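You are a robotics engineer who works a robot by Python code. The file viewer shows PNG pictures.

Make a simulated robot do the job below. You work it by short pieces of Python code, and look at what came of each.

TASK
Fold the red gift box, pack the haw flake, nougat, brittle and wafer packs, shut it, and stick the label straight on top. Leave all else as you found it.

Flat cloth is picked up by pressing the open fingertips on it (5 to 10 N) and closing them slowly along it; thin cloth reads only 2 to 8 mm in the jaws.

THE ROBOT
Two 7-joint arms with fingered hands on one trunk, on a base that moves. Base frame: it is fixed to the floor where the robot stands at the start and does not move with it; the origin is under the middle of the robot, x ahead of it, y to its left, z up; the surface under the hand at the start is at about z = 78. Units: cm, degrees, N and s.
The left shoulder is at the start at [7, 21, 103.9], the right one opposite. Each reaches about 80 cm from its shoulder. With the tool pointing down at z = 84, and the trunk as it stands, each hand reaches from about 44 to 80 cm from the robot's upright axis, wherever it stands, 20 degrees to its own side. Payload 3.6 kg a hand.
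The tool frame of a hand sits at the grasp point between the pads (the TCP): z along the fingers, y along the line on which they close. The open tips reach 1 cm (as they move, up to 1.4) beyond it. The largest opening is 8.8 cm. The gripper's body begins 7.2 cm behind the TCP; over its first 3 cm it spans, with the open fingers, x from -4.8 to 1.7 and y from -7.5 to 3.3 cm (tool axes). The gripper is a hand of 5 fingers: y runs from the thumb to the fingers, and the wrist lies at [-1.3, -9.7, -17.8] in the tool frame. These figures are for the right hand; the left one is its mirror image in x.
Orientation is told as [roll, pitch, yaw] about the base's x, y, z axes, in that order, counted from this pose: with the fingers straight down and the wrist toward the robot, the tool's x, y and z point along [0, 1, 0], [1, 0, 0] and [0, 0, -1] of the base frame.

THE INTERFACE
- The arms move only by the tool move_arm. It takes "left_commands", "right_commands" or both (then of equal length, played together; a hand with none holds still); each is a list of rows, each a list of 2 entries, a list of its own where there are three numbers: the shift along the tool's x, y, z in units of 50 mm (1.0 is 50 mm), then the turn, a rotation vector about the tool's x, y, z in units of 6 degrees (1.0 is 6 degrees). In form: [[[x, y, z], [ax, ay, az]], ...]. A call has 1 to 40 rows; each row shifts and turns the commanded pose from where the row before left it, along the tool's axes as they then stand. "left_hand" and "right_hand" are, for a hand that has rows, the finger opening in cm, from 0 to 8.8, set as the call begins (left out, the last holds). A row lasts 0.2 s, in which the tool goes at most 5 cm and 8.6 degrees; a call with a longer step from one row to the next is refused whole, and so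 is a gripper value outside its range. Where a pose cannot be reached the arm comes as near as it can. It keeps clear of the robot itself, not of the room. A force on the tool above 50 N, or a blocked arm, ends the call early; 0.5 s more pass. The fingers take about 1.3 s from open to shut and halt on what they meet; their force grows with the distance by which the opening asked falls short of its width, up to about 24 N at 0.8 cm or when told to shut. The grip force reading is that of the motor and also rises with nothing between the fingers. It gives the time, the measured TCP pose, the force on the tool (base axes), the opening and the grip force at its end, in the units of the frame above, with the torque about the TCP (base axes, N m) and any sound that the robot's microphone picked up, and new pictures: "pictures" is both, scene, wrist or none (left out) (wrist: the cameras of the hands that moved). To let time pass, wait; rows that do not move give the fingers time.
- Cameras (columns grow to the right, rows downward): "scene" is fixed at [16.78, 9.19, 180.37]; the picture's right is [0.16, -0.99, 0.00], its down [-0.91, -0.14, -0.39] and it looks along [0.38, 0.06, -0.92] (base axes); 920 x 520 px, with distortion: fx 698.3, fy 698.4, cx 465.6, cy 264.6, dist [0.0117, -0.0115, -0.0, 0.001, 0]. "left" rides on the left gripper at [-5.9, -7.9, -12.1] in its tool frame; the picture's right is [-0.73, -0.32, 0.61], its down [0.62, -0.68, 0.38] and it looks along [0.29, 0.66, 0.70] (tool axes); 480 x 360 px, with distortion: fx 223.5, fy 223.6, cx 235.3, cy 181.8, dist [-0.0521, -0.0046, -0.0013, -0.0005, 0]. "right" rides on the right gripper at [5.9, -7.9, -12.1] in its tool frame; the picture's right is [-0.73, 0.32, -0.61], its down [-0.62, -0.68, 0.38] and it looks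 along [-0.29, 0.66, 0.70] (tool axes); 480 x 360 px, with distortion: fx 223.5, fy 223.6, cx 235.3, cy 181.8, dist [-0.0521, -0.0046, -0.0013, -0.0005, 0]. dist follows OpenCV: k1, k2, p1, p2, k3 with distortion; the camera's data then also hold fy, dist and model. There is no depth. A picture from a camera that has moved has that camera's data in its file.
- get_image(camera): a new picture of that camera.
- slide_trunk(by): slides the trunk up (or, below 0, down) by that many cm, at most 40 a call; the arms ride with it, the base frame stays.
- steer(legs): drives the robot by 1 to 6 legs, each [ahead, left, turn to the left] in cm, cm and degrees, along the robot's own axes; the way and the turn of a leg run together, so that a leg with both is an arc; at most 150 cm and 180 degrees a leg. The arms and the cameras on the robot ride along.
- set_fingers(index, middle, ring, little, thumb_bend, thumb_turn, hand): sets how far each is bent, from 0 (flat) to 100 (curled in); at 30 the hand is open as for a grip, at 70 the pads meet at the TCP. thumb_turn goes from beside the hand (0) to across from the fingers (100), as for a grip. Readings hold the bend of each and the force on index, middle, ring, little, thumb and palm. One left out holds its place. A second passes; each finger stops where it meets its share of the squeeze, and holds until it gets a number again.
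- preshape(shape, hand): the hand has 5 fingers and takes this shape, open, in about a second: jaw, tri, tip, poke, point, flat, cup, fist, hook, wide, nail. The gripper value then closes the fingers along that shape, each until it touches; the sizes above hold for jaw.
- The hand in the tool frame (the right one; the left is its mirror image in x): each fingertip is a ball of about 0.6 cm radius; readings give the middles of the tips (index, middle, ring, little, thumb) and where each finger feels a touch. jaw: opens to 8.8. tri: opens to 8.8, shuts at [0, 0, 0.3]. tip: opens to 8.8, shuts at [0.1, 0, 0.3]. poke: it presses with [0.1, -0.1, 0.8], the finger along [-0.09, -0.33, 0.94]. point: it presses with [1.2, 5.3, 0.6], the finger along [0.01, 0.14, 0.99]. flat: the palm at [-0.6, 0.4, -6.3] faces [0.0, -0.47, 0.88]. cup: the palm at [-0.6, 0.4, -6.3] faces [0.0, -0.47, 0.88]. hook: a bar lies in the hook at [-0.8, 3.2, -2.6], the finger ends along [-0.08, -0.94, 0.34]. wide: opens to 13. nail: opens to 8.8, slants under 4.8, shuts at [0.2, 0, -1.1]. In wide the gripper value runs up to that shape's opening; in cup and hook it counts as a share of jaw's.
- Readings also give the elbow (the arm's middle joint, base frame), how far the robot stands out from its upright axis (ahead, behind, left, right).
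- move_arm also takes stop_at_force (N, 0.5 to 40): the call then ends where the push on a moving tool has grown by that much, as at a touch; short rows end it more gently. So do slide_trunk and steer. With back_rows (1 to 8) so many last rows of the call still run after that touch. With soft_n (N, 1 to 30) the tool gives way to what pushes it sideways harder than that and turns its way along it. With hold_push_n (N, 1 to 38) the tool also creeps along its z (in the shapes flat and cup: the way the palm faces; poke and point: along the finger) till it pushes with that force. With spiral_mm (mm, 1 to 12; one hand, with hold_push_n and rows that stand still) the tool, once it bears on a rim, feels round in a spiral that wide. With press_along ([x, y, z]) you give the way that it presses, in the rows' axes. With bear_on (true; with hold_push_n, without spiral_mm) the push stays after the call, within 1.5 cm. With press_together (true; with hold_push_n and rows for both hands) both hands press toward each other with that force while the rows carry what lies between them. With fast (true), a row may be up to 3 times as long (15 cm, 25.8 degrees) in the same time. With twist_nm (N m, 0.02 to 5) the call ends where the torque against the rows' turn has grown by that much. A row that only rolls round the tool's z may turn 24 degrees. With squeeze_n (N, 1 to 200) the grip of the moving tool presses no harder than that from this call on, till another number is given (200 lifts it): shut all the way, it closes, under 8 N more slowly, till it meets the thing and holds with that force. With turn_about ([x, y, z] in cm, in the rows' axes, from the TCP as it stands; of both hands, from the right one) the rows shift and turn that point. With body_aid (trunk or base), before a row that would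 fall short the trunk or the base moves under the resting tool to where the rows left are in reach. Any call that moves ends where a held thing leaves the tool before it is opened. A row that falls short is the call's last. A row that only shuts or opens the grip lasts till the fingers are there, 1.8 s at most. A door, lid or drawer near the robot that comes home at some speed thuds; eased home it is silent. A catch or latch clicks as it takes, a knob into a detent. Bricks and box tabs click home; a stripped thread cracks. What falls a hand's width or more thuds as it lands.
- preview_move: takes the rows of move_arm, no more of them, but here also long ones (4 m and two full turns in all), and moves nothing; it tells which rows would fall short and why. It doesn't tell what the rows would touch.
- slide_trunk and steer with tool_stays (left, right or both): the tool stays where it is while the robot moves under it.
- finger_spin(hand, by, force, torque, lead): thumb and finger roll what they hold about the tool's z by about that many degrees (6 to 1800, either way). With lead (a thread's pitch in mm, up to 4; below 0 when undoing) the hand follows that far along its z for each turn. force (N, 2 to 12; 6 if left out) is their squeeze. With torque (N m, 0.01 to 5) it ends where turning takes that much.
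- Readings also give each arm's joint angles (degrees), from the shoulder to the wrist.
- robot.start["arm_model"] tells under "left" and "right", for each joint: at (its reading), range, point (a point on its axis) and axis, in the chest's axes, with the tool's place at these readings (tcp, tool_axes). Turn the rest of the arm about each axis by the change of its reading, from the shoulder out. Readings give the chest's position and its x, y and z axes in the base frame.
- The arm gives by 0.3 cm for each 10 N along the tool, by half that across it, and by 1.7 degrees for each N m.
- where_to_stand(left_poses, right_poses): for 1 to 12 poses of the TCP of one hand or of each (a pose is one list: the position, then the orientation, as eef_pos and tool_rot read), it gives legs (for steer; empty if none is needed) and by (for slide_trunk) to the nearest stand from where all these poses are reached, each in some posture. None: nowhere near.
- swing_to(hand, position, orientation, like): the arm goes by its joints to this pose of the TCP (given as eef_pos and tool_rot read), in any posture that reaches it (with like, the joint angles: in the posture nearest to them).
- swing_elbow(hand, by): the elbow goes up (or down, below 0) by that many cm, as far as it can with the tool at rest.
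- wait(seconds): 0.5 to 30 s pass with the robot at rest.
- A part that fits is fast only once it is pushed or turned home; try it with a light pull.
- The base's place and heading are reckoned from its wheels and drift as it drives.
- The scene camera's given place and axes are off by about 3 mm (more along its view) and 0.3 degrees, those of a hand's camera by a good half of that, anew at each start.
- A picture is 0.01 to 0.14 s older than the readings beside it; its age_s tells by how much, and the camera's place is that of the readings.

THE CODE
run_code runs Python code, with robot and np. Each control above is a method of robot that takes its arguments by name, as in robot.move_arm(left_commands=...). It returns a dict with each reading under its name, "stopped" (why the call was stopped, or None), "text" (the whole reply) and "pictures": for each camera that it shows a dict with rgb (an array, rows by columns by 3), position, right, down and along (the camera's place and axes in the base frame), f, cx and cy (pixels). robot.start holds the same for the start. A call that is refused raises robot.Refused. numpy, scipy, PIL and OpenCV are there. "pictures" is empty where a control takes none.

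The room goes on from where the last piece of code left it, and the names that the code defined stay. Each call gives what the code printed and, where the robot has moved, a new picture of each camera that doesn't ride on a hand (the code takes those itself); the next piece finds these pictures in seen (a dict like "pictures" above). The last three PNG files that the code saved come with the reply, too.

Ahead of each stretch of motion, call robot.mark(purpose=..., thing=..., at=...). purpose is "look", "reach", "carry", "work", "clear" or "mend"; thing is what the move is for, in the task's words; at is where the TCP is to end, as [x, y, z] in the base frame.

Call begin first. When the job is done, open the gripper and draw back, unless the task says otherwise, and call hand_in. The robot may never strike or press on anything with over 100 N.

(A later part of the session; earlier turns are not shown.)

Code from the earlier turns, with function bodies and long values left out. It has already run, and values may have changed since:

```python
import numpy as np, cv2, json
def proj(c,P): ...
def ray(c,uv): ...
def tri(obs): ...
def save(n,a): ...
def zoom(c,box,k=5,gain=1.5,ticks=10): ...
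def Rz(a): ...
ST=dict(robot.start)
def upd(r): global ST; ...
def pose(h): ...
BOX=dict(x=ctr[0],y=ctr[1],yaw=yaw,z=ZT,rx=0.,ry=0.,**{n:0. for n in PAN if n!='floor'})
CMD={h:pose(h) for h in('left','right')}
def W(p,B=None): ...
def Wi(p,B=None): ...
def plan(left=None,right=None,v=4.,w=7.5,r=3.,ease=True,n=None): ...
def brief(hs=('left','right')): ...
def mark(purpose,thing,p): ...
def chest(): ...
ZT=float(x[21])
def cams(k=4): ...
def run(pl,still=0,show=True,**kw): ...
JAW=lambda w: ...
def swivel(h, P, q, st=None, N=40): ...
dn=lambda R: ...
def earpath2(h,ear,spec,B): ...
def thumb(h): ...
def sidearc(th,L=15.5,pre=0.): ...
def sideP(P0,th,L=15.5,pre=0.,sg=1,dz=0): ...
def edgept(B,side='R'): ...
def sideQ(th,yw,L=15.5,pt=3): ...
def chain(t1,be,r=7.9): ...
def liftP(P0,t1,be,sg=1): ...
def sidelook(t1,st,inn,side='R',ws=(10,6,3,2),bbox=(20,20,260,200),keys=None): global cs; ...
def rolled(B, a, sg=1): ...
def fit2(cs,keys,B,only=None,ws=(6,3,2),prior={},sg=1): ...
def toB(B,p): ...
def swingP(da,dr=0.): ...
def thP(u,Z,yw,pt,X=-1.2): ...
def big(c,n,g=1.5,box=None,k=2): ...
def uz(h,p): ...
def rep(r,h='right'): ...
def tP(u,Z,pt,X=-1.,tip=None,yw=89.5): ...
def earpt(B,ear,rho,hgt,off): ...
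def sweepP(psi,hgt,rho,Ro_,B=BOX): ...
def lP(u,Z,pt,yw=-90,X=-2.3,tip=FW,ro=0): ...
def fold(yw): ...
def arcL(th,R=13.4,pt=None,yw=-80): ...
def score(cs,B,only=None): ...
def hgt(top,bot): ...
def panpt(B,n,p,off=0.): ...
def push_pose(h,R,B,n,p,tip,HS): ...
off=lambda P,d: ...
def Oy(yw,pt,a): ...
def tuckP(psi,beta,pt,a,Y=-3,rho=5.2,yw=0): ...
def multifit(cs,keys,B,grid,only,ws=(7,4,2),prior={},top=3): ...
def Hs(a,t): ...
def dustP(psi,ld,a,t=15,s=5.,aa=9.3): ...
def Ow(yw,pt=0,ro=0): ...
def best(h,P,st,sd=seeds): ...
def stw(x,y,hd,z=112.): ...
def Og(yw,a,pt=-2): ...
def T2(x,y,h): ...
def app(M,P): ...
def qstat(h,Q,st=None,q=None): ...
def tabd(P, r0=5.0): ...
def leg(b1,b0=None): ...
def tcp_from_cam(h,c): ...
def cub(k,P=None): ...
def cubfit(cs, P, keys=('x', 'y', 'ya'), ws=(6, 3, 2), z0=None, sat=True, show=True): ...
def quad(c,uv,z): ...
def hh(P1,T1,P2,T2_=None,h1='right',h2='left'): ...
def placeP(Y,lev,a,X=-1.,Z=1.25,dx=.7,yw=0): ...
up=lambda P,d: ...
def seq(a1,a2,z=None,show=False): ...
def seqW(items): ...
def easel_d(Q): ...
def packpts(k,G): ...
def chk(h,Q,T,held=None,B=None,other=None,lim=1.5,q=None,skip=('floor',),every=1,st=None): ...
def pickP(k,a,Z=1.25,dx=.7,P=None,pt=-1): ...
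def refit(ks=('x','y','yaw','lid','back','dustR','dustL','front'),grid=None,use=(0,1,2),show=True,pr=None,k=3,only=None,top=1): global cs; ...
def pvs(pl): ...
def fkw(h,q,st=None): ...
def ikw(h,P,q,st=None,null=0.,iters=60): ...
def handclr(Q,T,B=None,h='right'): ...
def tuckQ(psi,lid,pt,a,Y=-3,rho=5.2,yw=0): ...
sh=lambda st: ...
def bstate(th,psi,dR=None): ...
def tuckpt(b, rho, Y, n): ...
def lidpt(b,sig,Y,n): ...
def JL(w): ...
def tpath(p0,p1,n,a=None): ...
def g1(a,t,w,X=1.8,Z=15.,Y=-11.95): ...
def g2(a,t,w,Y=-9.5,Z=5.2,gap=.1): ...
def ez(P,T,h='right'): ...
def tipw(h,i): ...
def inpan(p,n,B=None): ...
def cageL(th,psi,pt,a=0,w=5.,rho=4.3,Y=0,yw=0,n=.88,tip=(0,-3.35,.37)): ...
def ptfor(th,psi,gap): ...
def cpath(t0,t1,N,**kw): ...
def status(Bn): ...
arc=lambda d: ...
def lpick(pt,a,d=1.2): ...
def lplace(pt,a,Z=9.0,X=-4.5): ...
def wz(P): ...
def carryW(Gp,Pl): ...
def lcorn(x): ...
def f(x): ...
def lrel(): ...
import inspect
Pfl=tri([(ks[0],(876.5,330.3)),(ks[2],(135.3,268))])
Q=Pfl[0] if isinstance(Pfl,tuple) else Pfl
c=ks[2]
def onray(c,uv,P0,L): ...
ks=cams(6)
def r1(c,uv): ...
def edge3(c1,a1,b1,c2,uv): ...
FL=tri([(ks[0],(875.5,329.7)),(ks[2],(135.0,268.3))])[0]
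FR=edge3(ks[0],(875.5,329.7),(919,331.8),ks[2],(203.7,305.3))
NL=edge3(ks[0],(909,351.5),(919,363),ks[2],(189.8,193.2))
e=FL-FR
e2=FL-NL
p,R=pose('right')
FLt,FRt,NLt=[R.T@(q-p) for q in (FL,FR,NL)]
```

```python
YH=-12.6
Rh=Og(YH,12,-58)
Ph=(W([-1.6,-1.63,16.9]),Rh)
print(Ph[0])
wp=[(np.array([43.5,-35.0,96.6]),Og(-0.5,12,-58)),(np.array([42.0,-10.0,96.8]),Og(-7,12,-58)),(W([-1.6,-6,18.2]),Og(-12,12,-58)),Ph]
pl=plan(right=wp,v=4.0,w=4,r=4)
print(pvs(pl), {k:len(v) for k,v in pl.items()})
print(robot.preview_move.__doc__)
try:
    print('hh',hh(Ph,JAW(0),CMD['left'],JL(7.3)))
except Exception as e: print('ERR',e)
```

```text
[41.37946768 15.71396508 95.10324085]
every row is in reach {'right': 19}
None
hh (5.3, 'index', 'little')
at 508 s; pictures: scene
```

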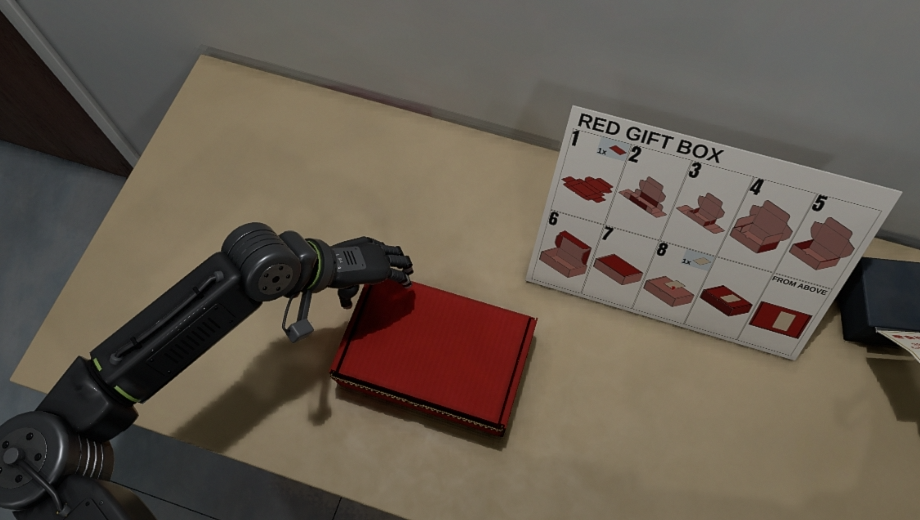

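```python
kb=cams(8)
def boxview(c,Z,X0=-10,X1=10,Y0=-14,Y1=14,s=36,gain=1.6,B=None,lines=None):
    from PIL import Image, ImageDraw
    import cv2
    Xs=np.arange(X1,X0,-1/s); Ys=np.arange(Y1,Y0,-1/s)
    XX,YY=np.meshgrid(Xs,Ys,indexing='ij')
    b=B or BOX
    a=np.radians(b['yaw'])
    P=np.stack([b['x']+XX*np.cos(a)-YY*np.sin(a),b['y']+XX*np.sin(a)+YY*np.cos(a),np.full_like(XX,b['z']+Z)],-1).reshape(-1,3)
    uv=np.array(proj(c,P)).reshape(XX.shape+(2,)).astype(np.float32)
    im=cv2.remap(np.asarray(c['rgb']).astype(np.float32),uv[...,0],uv[...,1],cv2.INTER_CUBIC)
    raw=im.copy()
    im=Image.fromarray(np.clip(im*gain,0,255).astype(np.uint8)); d=ImageDraw.Draw(im)
    f=lambda X,Y:((Y1-Y)*s,(X1-X)*s)
    for X in range(int(np.ceil(X0)),int(X1)+1):
        d.line([f(X,Y1),f(X,Y1-0.3)],fill=(0,255,255)); d.line([f(X,Y0),f(X,Y0+0.3)],fill=(0,255,255)); d.text((14,(X1-X)*s-5),str(X),fill=(255,255,0))
    for Y in range(int(np.ceil(Y0)),int(Y1)+1):
        d.line([f(X1,Y),f(X1-0.3,Y)],fill=(0,255,255)); d.line([f(X0,Y),f(X0+0.3,Y)],fill=(0,255,255)); d.text(((Y1-Y)*s-4,14),str(Y),fill=(255,255,0))
    for L in (lines or []):
        d.line([f(*q) for q in L],fill=(0,255,0))
    return np.array(im),raw,Xs,Ys
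TG=[[(5.85,1.8),(5.85,-6.0),(-5.65,-6.0),(-5.65,1.8),(5.85,1.8)]]
im,raw,Xs,Ys=boxview(kb[0],7.35,lines=TG)
save('a.png',im)
im2,raw2,_,_=boxview(kb[1],7.35,lines=TG)
save('b.png',im2)
# edge fit: redness
def edges(raw,Xs,Ys):
    red=raw[...,0]-raw[...,1]*1.0
    out={}
    def fit(lo,hi,rng,axis,sign,ch):
        pts=[]
        for t in rng:
            if axis==0:
                j=np.argmin(abs(Ys-t)); pr=ch[:,j-6:j+7].mean(1); co=Xs
            else:
                j=np.argmin(abs(Xs-t)); pr=ch[j-6:j+7].mean(0); co=Ys
            g=np.gradient(pr)*sign; m=(co>lo)&(co<hi); g=np.where(m,g,-1e9); i=np.argmax(g)
            sl=slice(i-6,i+7); w=np.clip(g[sl],0,None); pts.append((t,(co[sl]*w).sum()/w.sum()))
        pts=np.array(pts); k=np.polyfit(pts[:,0],pts[:,1],1)
        return round(k[1],2),round(np.degrees(np.arctan(k[0])),2),round(np.std(pts[:,1]-np.polyval(k,pts[:,0])),3)
    out['back']=fit(7,9.5,np.arange(-9,4,0.5),0,1,red)
    out['front']=fit(-8.5,-6.5,np.arange(-9,8,0.5),0,-1,red)
    out['rightlid']=fit(-11.3,-9.5,np.arange(-6,7,0.5),1,-1,red)
    out['leftlid']=fit(9.5,11.3,np.arange(-6,0,0.5),1,1,red)
    return out
print(edges(raw,Xs,Ys)); print(edges(raw2,Xs,Ys))
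```

```text
{'back': (np.float64(8.11), np.float64(0.17), np.float64(0.01)), 'front': (np.float64(-7.87), np.float64(0.03), np.float64(0.014)), 'rightlid': (np.float64(-11.21), np.float64(-0.03), np.float64(0.004)), 'leftlid': (np.float64(10.55), np.float64(-7.11), np.float64(0.473))}
{'back': (np.float64(8.33), np.float64(-0.0), np.float64(0.034)), 'front': (np.float64(-7.66), np.float64(0.2), np.float64(0.01)), 'rightlid': (np.float64(-11.21), np.float64(-0.03), np.float64(0.002)), 'leftlid': (np.float64(10.26), np.float64(-10.48), np.float64(0.445))}
at 508 s; pictures: a.png, b.png
```

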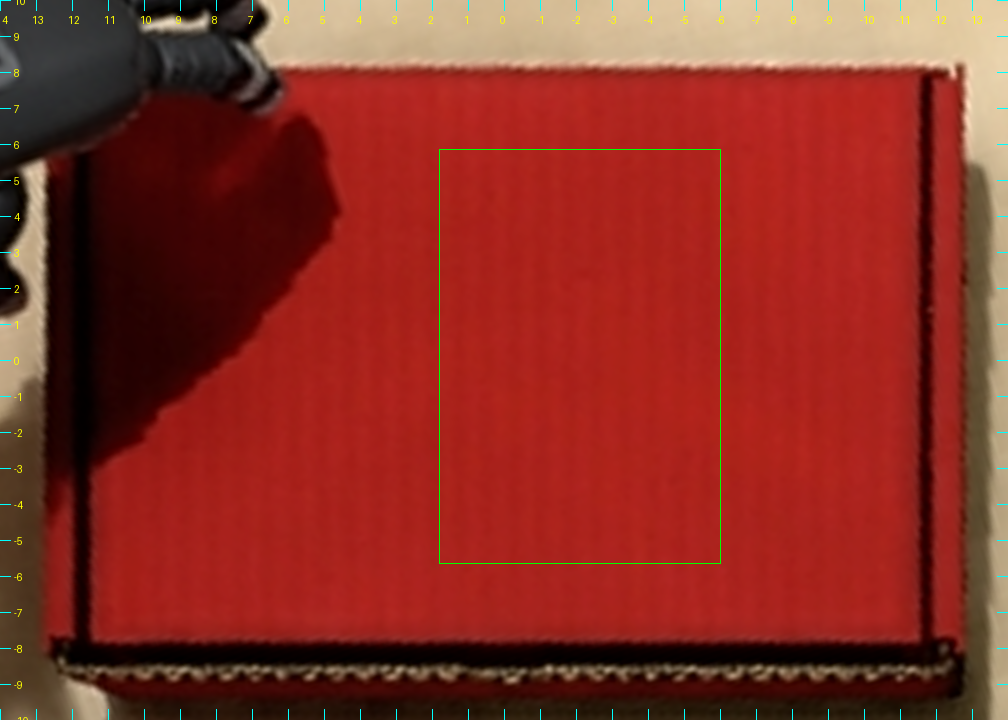

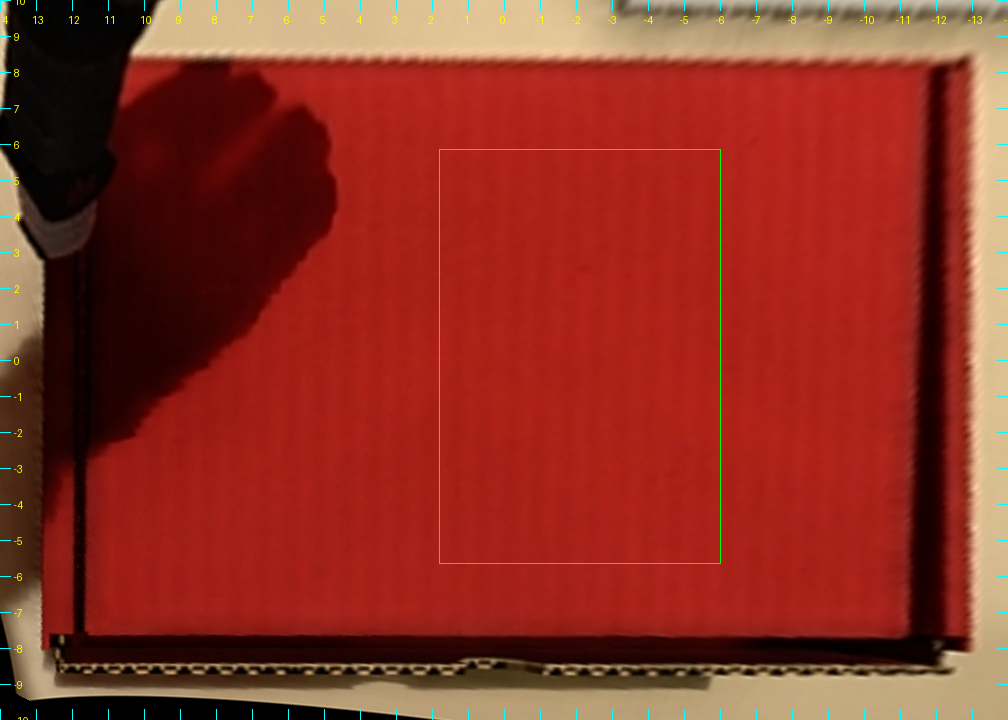

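```python
mark('carry','label',Ph[0])
pl=plan(right=wp,v=3.6,w=4,r=4)
try:
    r=run(pl,still=2)
except Exception as e:
    print('ERR',e)
print(brief())
ks=cams(5)
save('a.png',zoom(ks[0],(380,270,560,450),k=6,gain=1.3)); save('b.png',zoom(ks[2],(60,130,330,360),k=4,gain=1.8)); save('c.png',zoom(ks[1],(240,20,480,300),k=4,gain=1.5))
```

```text
t 513.5 stopped: None ["right joints allow a turn about the tool's z of: [0.0, -60.0]", 'stops so far: 1, the hardest at 52 N']
right box [-1.91 -1.58 16.92] rpy [ 12.1 -57.8  -3.6] err [-0.3   0.1   0.02] 0.4 F [0.1, -0.2, -0.6] w 0.02 ff [3.7, 2.1, 0.1, 0.0, 6.1, 0.0] q [26, -5, -71, 108, 116, 81, -112]
left box [ 3.14  9.32 13.9 ] rpy [ -0.9  -4.8 -50.1] err [ 0.06  0.15 -0.24] 0.2 F [-0.4, -0.8, 0.1] w 7.37 ff [0.1, 0.0, 0.0, 0.0, 0.0, 0.1] q [74, 66, -72, 103, 100, -56, -24]
right box [-1.91 -1.58 16.92] rpy [ 12.1 -57.8  -3.6] err [-0.3   0.1   0.02] 0.4 F [0.1, -0.2, -0.6] w 0.02 ff [3.7, 2.1, 0.1, 0.0, 6.1, 0.0] q [26, -5, -71, 108, 116, 81, -112]
None
at 513 s; pictures: scene, a.png, b.png, c.png
```

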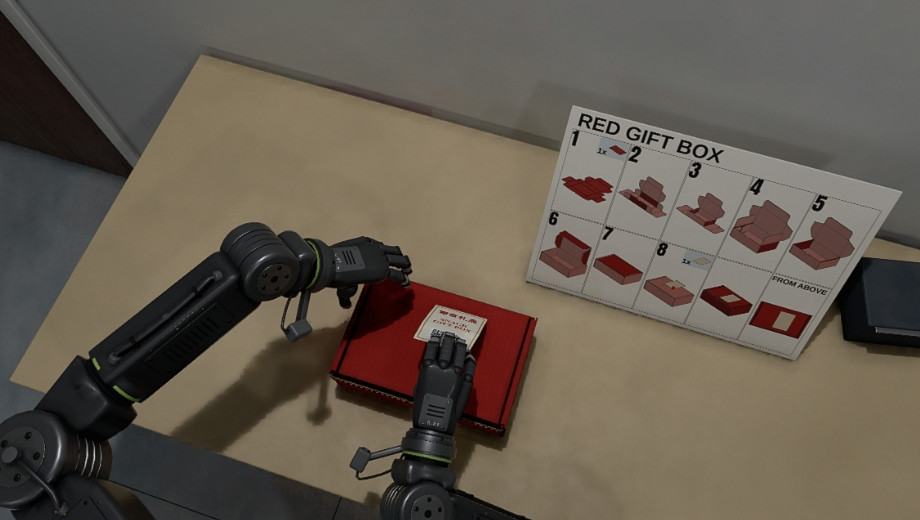

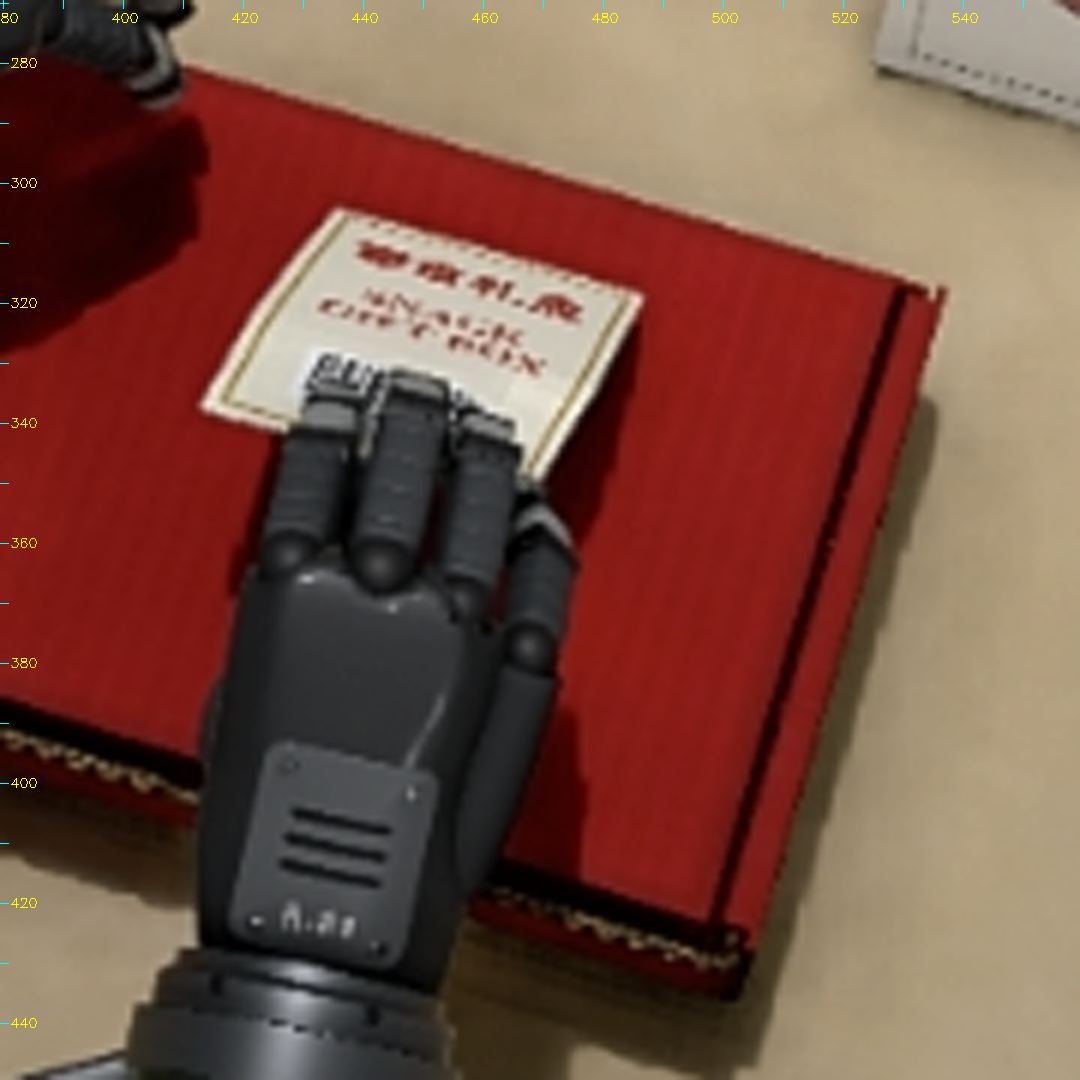

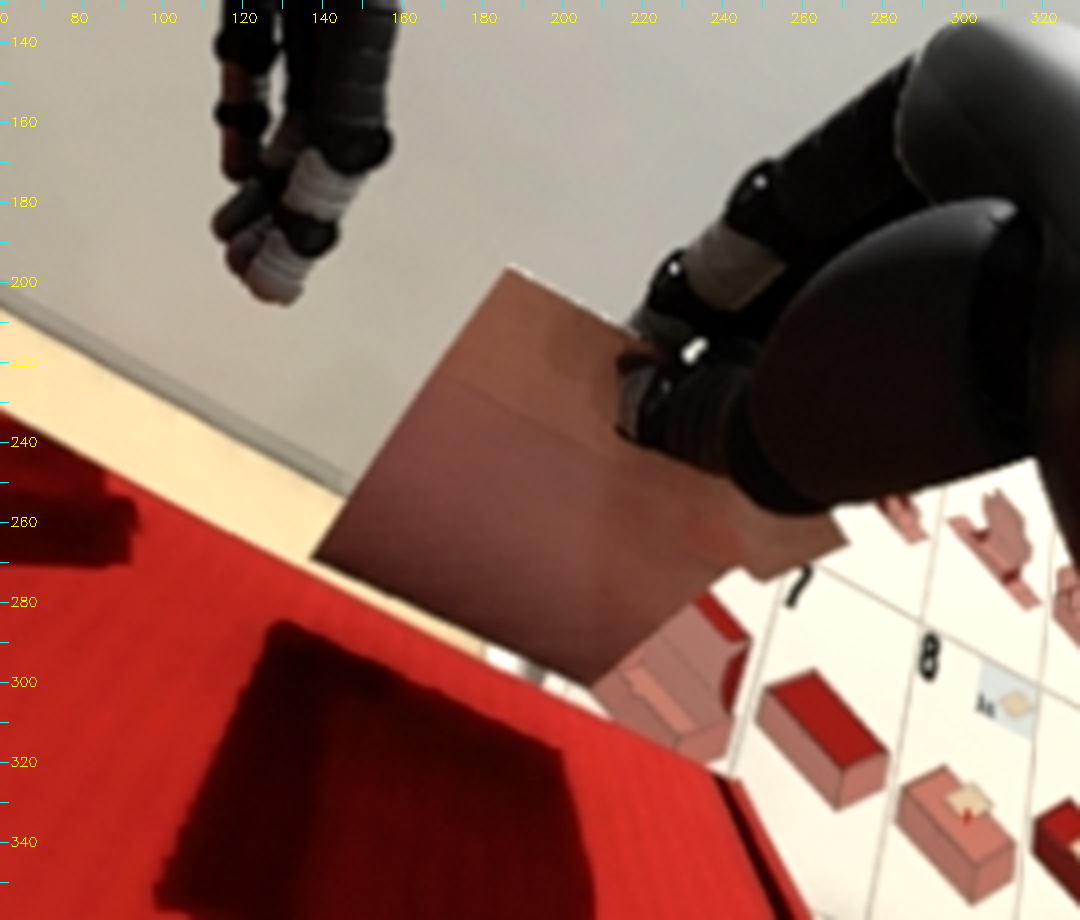

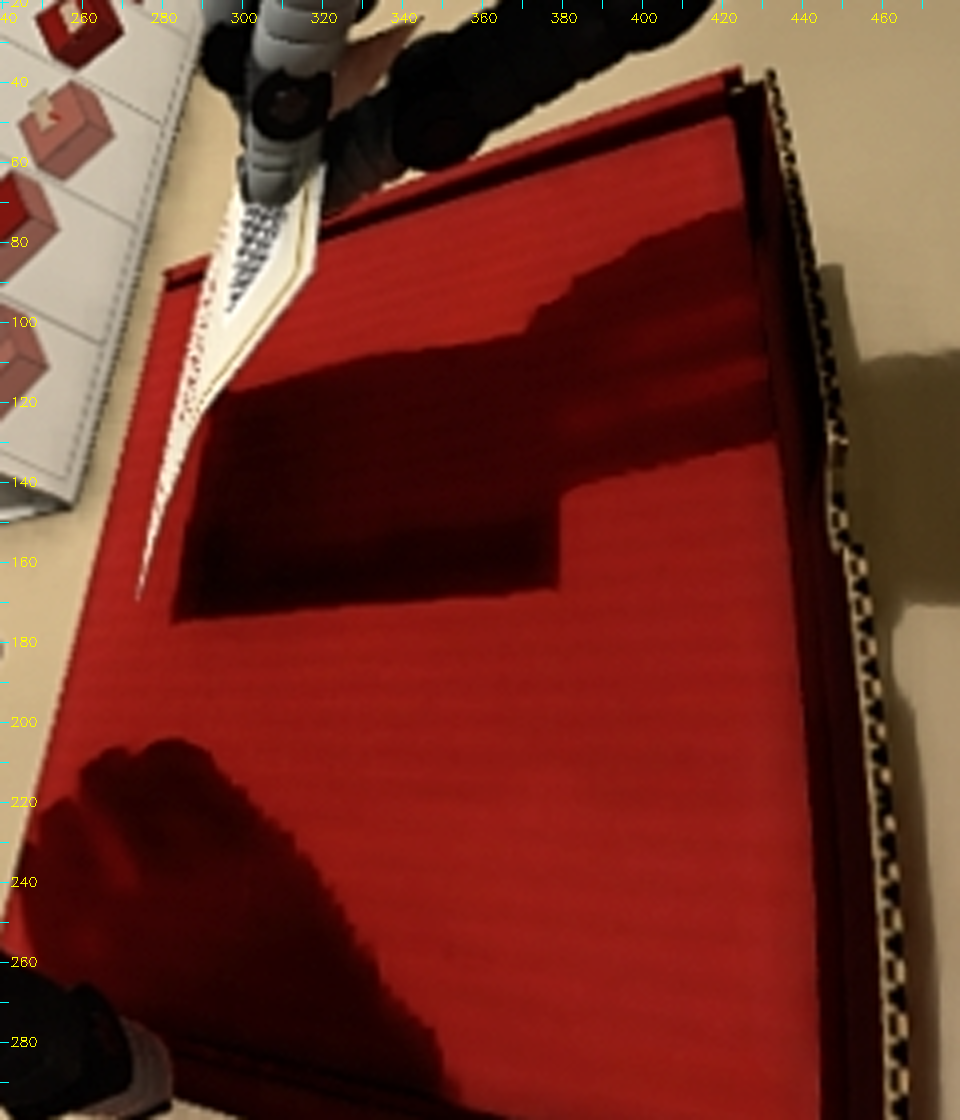

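```python
print([ (j['range']) for j in robot.start['arm_model']['right']['joints']] if 'joints' in robot.start['arm_model']['right'] else robot.start['arm_model']['right'].keys())
ks=cams(8)
save('a.png',zoom(ks[0],(405,295,495,355),k=12,gain=1.1,ticks=5))
save('b.png',zoom(ks[2],(128,185,285,312),k=7,gain=1.8,ticks=5))
```

```text
dict_keys(['at', 'range', 'point', 'axis', 'slides', 'tcp', 'tool_axes'])
at 513 s; pictures: a.png, b.png
```

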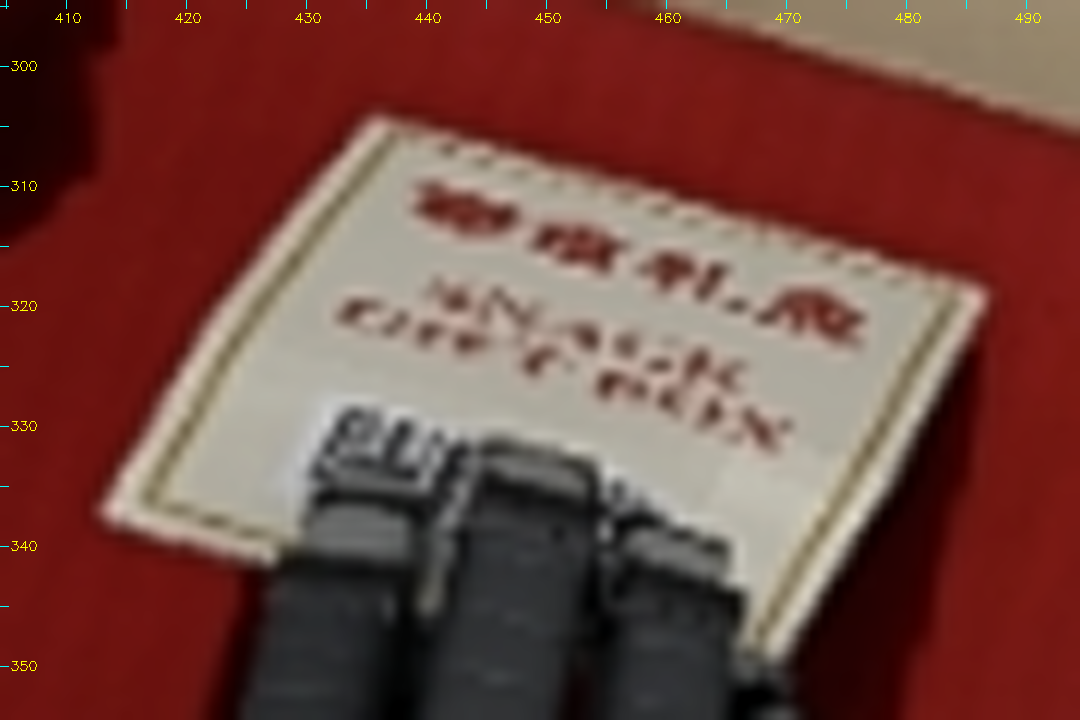

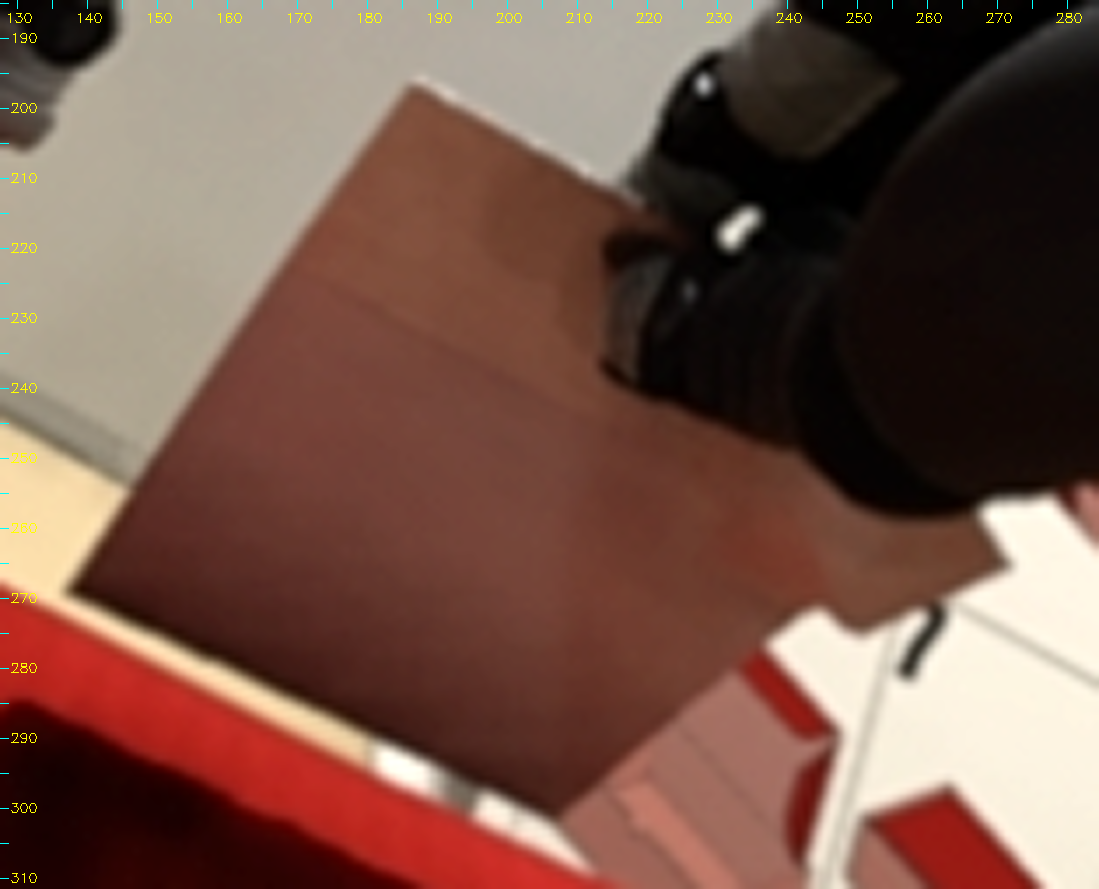

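```python
print(robot.start['arm_model']['right']['range'])
def T3(obs):
    P,e=tri(obs); return np.round(Wi(P),2),np.round(e,2)
cFL=[(ks[0],(435.3,303.8)),(ks[2],(136.3,269.3)),(ks[1],(273.5,170.5))]
cFR=[(ks[0],(487.2,318.5)),(ks[2],(207,301.8))]
cNL=[(ks[0],(412.3,337.6)),(ks[2],(186.3,195.7)),(ks[1],(318,87))]
for n,o in (('FL',cFL),('FR',cFR),('NL',cNL)):
    print(n,T3(o),T3(o[:2]), T3([o[0],o[2]]) if len(o)>2 else '')
a=Wi(tri(cFL[:2])[0]);b=Wi(tri(cFR)[0]);c_=Wi(tri(cNL[:2])[0])
e=a-b;print('far edge len',np.linalg.norm(e),'yaw',np.degrees(np.arctan2(-e[0],e[1])),'roll',np.degrees(np.arcsin(e[2]/np.linalg.norm(e))))
e2=a-c_;print('left edge len',np.linalg.norm(e2),'yaw',np.degrees(np.arctan2(e2[1],e2[0])), 'dot',np.degrees(np.arcsin(e@e2/np.linalg.norm(e)/np.linalg.norm(e2))))
print('far centre',(a+b)/2,'tcp',Wi(pose('right')[0]))
```

```text
[[-66.0, 170.0], [-23.0, 147.0], [-147.0, 147.0], [2.0, 144.0], [-164.0, 164.0], [-81.0, 81.0], [-172.0, 172.0]]
FL (array([5.36, 1.66, 8.9 ]), array([0.1 , 0.05, 0.09])) (array([5.27, 1.62, 8.97]), array([0.04, 0.04])) (array([5.41, 1.65, 8.78]), array([0.08, 0.08]))
FR (array([ 5.37, -6.03,  9.16]), array([0.07, 0.07])) (array([ 5.37, -6.03,  9.16]), array([0.07, 0.07])) 
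NL (array([-2.53,  1.72, 17.15]), array([0.09, 0.05, 0.06])) (array([-2.59,  1.72, 17.15]), array([0.06, 0.06])) (array([-2.52,  1.68, 17.11]), array([0.07, 0.07]))
far edge len 7.643364181934089 yaw 0.7376517996554546 roll -1.3555849770735178
left edge len 11.344129919426202 yaw -0.7274444506950027 dot -0.038165926071246845
far centre [ 5.32133336 -2.20481286  9.0653216 ] tcp [-1.91063444 -1.58090988 16.91675915]
at 513 s; pictures: none, as the robot has not moved
```

```python
pc,Rc=CMD['right']
err=Wi(pose('right')[0])-Wi(pc); print(err)
def RP(X,Y,Z,R=None): return (W(np.array([X,Y,Z])-err*np.array([1,1,0])),Rc if R is None else R)
lay=[RP(-1.4,-1.48,15.4),RP(-2.9,-1.48,13.5),RP(-3.75,-1.48,11.5),RP(-4.05,-1.48,9.5)]
pl=plan(right=lay,v=0.8,w=3,r=0.8)
print(pvs(pl),{k:len(v) for k,v in pl.items()})
for w_ in (0,1.2,2):
    print(w_,handclr(lay[-1],JAW(w_)))
print(qstat('right',lay[-1]))
print(chk('right',[lay[-1]],JAW(0)))
```

```text
[-0.31063444  0.04909012  0.01675915]
every row is in reach {'right': 13}
Traceback (most recent call last):
  File "code281", line 8, in <module>
    print(w_,handclr(lay[-1],JAW(w_)))
             ~~~~~~~^^^^^^^^^^^^^^^^^
  File "code213", line 7, in handclr
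    X=C@P[1].T+P[0]; D=dict(pdist(B or BOX,X)); D['easel']=easel_d(X); D.pop('floor',0); D.pop('table',0)
      ~^~~~~~~
ValueError: matmul: Input operand 1 does not have enough dimensions (has 0, gufunc core with signature (n?,k),(k,m?)->(n?,m?) requires 1)
at 513 s; pictures: scene
```

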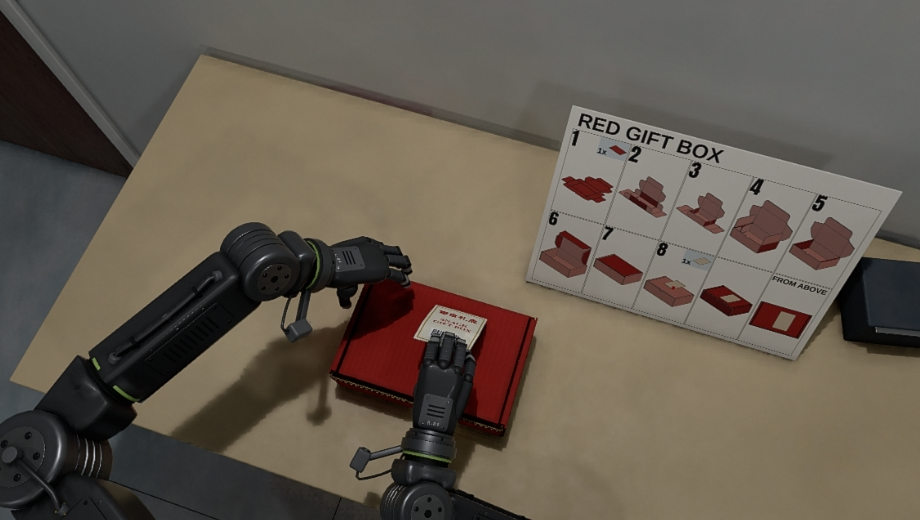

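```python
for w_ in (0,1.2,2):
    print(w_,handclr([lay[-1]],JAW(w_)))
try: print(qstat('right',lay))
except Exception as e: print(e)
try: print(chk('right',lay,JAW(0)))
except Exception as e: print(e)
print(JAW(0))
print([k for k in ST.keys()])
```

```text
0 (0.6, 0, 'thumb', 'lid')
1.2 (0.1, 0, 'thumb', 'lid')
2 (-0.2, 0, 'thumb', 'lid')
{'minm': 12, 'maxe': np.float64(0.0), 'maxdq': 15, 'end': [6, -8, -63, 100, 96, 63, -104], 'elbz': 81}
0 [-1.1 -1.5 15.4] [14, -11, -61, 105, 106, 66, -115] 12  [(-0.2, 'forearm', 'table')]
1 [-2.6 -1.5 13.5] [10, -10, -62, 104, 102, 65, -112] 13  [(-0.8, 'forearm', 'table')]
2 [-3.4 -1.5 11.5] [8, -9, -63, 103, 99, 64, -108] 14  [(-1.1, 'forearm', 'table')]
3 [-3.7 -1.5  9.5] [6, -8, -63, 100, 96, 63, -104] 15  [(-1.3, 'forearm', 'table'), (0.6, 'thumb', 'lid'), (1.0, 'thumb', 'tuck')]
[   6.2997188    -8.39689788  -62.73716635  100.263861     96.13572525   63.14712612 -103.9134457 ]
[[ 0.5   0.6   0.3 ]
 [-0.9   0.6   0.3 ]
 [-2.3   0.6   0.  ]
 [-3.6   0.6  -1.3 ]
 [ 0.   -0.65  0.2 ]]
['stopped', 'text', 'time', 'left_eef_pos', 'left_tool_rot', 'left_contact_force', 'left_torque', 'left_grip_width', 'left_gripper_force', 'left_shape', 'left_bend', 'left_finger forces', 'left_fingertips', 'left_joint angles', 'left_elbow', 'right_eef_pos', 'right_tool_rot', 'right_contact_force', 'right_torque', 'right_grip_width', 'right_gripper_force', 'right_shape', 'right_bend', 'right_finger forces', 'right_fingertips', 'right_joint angles', 'right_elbow', 'trunk travel left (down, up)', 'robot x, y, heading', 'stands out', 'chest position', 'chest axes', 'pictures', 'arm_model', "left joints allow a turn about the tool's z of", "right joints allow a turn about the tool's z of", 'left_mean force', 'right_mean force', 'right_still pressing with',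 'right_touch', 'stopped in row 2 (right hand)', 'left_touch', 'stopped in row 4 (left hand)', 'stopped in row 9 (left hand)', 'stopped in row 7 (left hand)', 'stops so far', 'stopped in row 7 (right hand)', 'left_still pressing with', 'stopped in row 3 (right hand)', 'heard', 'stopped in row 6 (right hand)', 'stopped in row 4 (right hand)', 'stopped in row 6 (left hand)']
at 513 s; pictures: none, as the robot has not moved
```

```python
print(ST['right_elbow'],ST['chest position'],ST['trunk travel left (down, up)'],ST['robot x, y, heading'],ST['right_joint angles'])
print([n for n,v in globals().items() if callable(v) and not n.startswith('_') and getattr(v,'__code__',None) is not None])
```

```text
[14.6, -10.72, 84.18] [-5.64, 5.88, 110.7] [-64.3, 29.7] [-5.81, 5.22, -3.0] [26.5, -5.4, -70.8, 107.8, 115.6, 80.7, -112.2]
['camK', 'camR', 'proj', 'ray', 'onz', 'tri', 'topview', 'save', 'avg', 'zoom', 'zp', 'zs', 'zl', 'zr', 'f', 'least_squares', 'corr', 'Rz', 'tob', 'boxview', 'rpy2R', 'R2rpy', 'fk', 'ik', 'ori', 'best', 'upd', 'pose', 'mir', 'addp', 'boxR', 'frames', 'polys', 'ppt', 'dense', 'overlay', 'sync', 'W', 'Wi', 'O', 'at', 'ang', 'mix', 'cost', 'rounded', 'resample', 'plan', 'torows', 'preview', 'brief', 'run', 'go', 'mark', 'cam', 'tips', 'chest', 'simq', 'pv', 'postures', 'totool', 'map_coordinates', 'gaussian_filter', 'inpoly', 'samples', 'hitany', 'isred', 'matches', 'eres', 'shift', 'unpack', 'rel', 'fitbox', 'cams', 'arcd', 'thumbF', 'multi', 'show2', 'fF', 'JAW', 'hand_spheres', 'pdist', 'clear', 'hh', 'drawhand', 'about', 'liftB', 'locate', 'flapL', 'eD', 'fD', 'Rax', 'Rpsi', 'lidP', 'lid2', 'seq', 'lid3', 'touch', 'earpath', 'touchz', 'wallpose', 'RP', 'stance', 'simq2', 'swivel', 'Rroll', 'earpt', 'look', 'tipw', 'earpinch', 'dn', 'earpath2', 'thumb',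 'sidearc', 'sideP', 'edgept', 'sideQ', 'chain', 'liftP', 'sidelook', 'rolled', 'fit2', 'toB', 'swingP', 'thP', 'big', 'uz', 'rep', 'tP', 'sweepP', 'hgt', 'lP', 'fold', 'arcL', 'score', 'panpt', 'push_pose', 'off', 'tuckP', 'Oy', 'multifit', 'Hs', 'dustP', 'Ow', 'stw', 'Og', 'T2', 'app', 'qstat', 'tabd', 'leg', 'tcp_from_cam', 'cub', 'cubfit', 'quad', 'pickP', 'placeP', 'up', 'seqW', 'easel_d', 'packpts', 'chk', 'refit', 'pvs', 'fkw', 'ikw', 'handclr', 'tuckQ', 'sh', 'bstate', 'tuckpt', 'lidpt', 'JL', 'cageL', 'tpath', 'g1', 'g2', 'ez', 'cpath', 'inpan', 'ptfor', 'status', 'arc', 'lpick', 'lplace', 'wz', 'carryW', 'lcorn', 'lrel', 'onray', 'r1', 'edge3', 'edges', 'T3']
at 513 s; pictures: none, as the robot has not moved
```

```python
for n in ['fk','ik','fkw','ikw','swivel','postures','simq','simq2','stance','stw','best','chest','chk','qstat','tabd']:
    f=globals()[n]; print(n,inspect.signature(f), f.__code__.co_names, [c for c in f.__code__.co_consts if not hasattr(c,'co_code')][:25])
print(robot.start['arm_model']['right'])
print(ST['chest axes'])
```

```text
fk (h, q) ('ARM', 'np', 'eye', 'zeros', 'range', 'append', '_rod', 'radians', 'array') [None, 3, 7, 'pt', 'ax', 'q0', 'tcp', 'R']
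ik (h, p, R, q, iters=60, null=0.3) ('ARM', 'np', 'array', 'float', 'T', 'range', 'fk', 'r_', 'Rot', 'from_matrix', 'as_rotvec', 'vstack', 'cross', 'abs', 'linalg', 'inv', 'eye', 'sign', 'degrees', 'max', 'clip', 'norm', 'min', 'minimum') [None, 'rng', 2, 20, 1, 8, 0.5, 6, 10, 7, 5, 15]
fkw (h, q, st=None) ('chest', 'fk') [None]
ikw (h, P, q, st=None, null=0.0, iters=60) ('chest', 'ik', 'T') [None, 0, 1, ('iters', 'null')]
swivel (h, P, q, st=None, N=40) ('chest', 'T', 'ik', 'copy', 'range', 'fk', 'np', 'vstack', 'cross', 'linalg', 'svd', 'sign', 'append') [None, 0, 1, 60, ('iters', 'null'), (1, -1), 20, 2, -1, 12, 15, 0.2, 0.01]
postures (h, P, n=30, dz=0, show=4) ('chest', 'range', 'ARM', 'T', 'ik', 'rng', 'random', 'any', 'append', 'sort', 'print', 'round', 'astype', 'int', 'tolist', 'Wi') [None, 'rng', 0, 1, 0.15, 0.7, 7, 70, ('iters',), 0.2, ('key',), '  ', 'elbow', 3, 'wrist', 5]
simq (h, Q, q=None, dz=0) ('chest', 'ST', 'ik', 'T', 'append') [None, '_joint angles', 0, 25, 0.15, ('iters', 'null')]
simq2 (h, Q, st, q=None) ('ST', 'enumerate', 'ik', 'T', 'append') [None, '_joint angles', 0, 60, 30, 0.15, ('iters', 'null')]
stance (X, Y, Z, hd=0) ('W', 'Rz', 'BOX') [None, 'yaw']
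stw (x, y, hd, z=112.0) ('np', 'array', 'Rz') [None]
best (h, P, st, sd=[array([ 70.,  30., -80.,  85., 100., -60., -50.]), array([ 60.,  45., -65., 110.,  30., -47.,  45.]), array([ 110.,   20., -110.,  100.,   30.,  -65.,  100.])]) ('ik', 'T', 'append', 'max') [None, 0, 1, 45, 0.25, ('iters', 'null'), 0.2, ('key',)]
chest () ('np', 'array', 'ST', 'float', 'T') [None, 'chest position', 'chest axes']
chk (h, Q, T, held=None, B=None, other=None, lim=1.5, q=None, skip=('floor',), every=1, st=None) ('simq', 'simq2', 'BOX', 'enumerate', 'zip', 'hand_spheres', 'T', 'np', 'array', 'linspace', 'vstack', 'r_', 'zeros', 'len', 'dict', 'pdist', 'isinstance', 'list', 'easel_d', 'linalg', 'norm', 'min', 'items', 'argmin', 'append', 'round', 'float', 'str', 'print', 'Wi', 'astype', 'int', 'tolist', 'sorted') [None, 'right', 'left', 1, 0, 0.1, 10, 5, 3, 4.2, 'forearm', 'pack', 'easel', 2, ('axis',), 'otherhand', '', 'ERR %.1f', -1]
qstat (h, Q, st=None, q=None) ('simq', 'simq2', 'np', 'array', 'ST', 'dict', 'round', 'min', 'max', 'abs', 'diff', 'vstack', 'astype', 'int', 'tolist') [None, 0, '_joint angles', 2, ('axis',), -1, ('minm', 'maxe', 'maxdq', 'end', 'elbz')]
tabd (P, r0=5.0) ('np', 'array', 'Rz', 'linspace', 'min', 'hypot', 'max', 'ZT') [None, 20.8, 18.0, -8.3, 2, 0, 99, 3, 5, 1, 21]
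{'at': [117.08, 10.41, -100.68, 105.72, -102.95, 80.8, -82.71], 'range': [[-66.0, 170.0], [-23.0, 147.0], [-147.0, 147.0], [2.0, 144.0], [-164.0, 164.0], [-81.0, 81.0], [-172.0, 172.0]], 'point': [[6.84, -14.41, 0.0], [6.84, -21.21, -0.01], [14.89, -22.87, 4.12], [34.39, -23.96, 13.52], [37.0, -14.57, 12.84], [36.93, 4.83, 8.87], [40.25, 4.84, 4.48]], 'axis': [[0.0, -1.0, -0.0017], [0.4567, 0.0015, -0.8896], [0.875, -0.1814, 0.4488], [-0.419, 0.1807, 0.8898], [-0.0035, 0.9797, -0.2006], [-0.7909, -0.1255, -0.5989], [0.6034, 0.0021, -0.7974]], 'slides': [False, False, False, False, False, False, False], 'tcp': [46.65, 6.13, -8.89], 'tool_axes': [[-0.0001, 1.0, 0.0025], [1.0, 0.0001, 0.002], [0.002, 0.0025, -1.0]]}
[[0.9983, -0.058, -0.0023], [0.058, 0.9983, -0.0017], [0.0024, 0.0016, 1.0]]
at 513 s; pictures: none, as the robot has not moved
```

```python
def ftab(J,r0=5.0):
    el,wr=np.array(J[3]),np.array(J[5])
    t=np.linspace(0,1,21)[:,None]; X=el+(wr-el)*t
    n=np.array([np.cos(np.radians(-8.3)),np.sin(np.radians(-8.3))])
    s=(X[:,:2]-np.array([20.8,18.0]))@n
    return np.min(np.hypot(np.minimum(s,0),np.maximum(X[:,2]-ZT,0)))-r0
q=np.array(ST['right_joint angles'])
o=fkw('right',q); print([np.shape(x) for x in o]); print(o)
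o=ikw('right',lay[-1],q); print(o)
print(chest())
```

```text
[(3,), (3, 3)]
(array([40.95949694, 15.7188553 , 95.09508907]), array([[ 0.03746114,  0.5175935 ,  0.85479019],
       [ 0.99286415, -0.11607406,  0.02677756],
       [ 0.11311882,  0.84771397, -0.51825991]]))
(array([ 22.3670016 ,  -2.40802639, -76.45790109, 100.26312069, 109.11937917,  80.61634403, -99.81912379]), np.float64(3.0532921049179856e-14), np.float64(0.38365596649772726), array([[  6.84      , -14.41      ,   0.        ],
       [  6.84155472, -21.20999713,  -0.01168817],
       [ 10.35290381, -20.79979636,  -8.50387063],
       [ 19.13182144, -17.0423226 , -27.96177638],
       [ 21.53629466,  -7.57417357, -27.82298745],
       [ 24.10173416,  11.19493187, -22.05540552],
       [ 29.57902337,  11.22482312, -21.51410208]]))
(array([ -5.64,   5.88, 110.7 ]), array([[ 0.9983,  0.058 ,  0.0024],
       [-0.058 ,  0.9983,  0.0016],
       [-0.0023, -0.0017,  1.    ]]))
at 513 s; pictures: none, as the robot has not moved
```

```python
c0,Rc0=chest()
def scan(P,dz=0,dx=0,dy=0,dh=0,q0=q):
    st=(c0+np.array([dx,dy,dz]),Rz(dh)@Rc0 if dh else Rc0)
    sw=swivel('right',P,q0,st=st,N=60)
    return st,sw
st,sw=scan(lay[-1])
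print(len(sw), sw[0])
```

```text
7 (array([ 22.3670016 ,  -2.40802639, -76.45790109, 100.26312069, 109.11937917,  80.61634403, -99.81912379]), np.float64(3.0532921049179856e-14), np.float64(0.38365596649772726), array([[  0.352592  ,  -8.902223  , 110.708765  ],
       [ -0.04028381, -15.69076901, 110.70863325],
       [  3.4685064 , -15.49851132, 102.20767734],
       [ 12.40373437, -12.28773514,  82.72319238],
       [ 15.35360572,  -2.97491934,  82.84035517],
       [ 19.01713429,  15.62271125,  88.57012911],
       [ 24.48814493,  15.33573501,  89.09878397]]))
at 513 s; pictures: none, as the robot has not moved
```

```python
def ftab2(J):
    n=np.array([np.cos(np.radians(-8.3)),np.sin(np.radians(-8.3))])
    X=np.vstack([J[3]+(J[4]-J[3])*np.linspace(0,1,10)[:,None],J[4]+(J[5]-J[4])*np.linspace(0,1,20)[:,None]])
    s=(X[:,:2]-np.array([20.8,18.0]))@n
    return np.min(np.hypot(np.minimum(s,0),np.maximum(X[:,2]-ZT,0)))
st,sw=scan(CMD['right'])
print('now',[(round(ftab2(s[3]),1),int(s[0][5]),int(s[0][1])) for s in sw])
for (dz,dx,dy) in [(0,0,0),(4,0,0),(8,0,0),(12,0,0),(0,-5,0),(0,-8,0),(0,0,8),(0,0,15),(5,0,10),(4,-4,0)]:
    st,sw=scan(lay[-1],dz,dx,dy)
    sw=[s for s in sw if s[1]<0.05]
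    L=sorted([(round(float(ftab2(s[3])),1),int(s[0][5]),int(s[0][1]),round(float(s[3][3][2]),1)) for s in sw])
    print(dz,dx,dy,L[0] if L else None,L[len(L)//2] if L else None,L[-1] if L else None)
```

```text
now [(np.float64(12.9), 46, -22), (np.float64(11.2), 53, -18), (np.float64(9.5), 60, -14), (np.float64(8.1), 67, -11), (np.float64(6.8), 74, -8), (np.float64(6.2), 80, -5)]
0 0 0 (5.2, 80, -2, 82.7) (8.6, 60, -9, 81.1) (10.1, 41, -20, 82.9)
4 0 0 (7.6, 80, -1, 86.5) (10.0, 55, -10, 85.0) (10.5, 37, -21, 87.3)
8 0 0 (10.2, 74, -2, 89.6) (10.4, 62, -6, 88.8) (10.5, 51, -12, 89.3)
12 0 0 (10.5, 41, -22, 95.2) (10.5, 58, -9, 92.9) (10.5, 80, -2, 94.4)
0 -5 0 (6.8, 80, -2, 85.0) (8.7, 62, -9, 82.1) (10.0, 42, -20, 82.7)
0 -8 0 (7.9, 74, -4, 85.3) (9.0, 63, -9, 83.2) (10.0, 44, -19, 82.9)
0 0 8 (5.3, 80, 12, 82.7) (9.0, 53, 0, 80.0) (10.3, 24, -19, 83.5)
0 0 15 (6.6, 80, 26, 84.7) (9.4, 47, 8, 80.0) (10.4, 10, -20, 84.3)
5 0 10 (8.7, 80, 17, 88.0) (10.2, 47, 2, 84.9) (10.5, 27, -11, 86.9)
4 -4 0 (8.9, 74, -3, 87.1) (10.1, 56, -10, 85.5) (10.4, 44, -17, 86.1)
at 513 s; pictures: none, as the robot has not moved
```

```python
mark('carry','label',pose('right')[0])
r=robot.slide_trunk(by=6,tool_stays='both'); upd(r)
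print(r['stopped']); brief()
print(ST['right_elbow'],ST['chest position'])
ks=cams(6)
save('a.png',zoom(ks[0],(405,295,495,355),k=12,gain=1.1,ticks=5))
save('b.png',zoom(ks[2],(128,185,285,312),k=7,gain=1.8,ticks=5))
```

```text
None
left box [ 3.02  9.21 14.  ] rpy [ -0.9  -4.8 -50.1] err [-0.08  0.06 -0.14] 0.2 F [-0.4, -0.5, -0.9] w 7.37 ff [0.0, 0.1, 0.0, 0.0, 0.0, 0.0] q [68, 65, -75, 101, 98, -48, -27]
right box [-2.02 -1.84 16.72] rpy [ 12.  -58.   -3.5] err [-0.45 -0.14 -0.18] 0.3 F [-0.3, 0.4, -0.1] w 0.02 ff [3.7, 2.1, 0.1, 0.0, 6.2, 0.0] q [24, -2, -74, 101, 111, 79, -102]
[12.84, -12.67, 89.57] [-5.69, 5.89, 116.64]
at 515 s; pictures: scene, a.png, b.png
```

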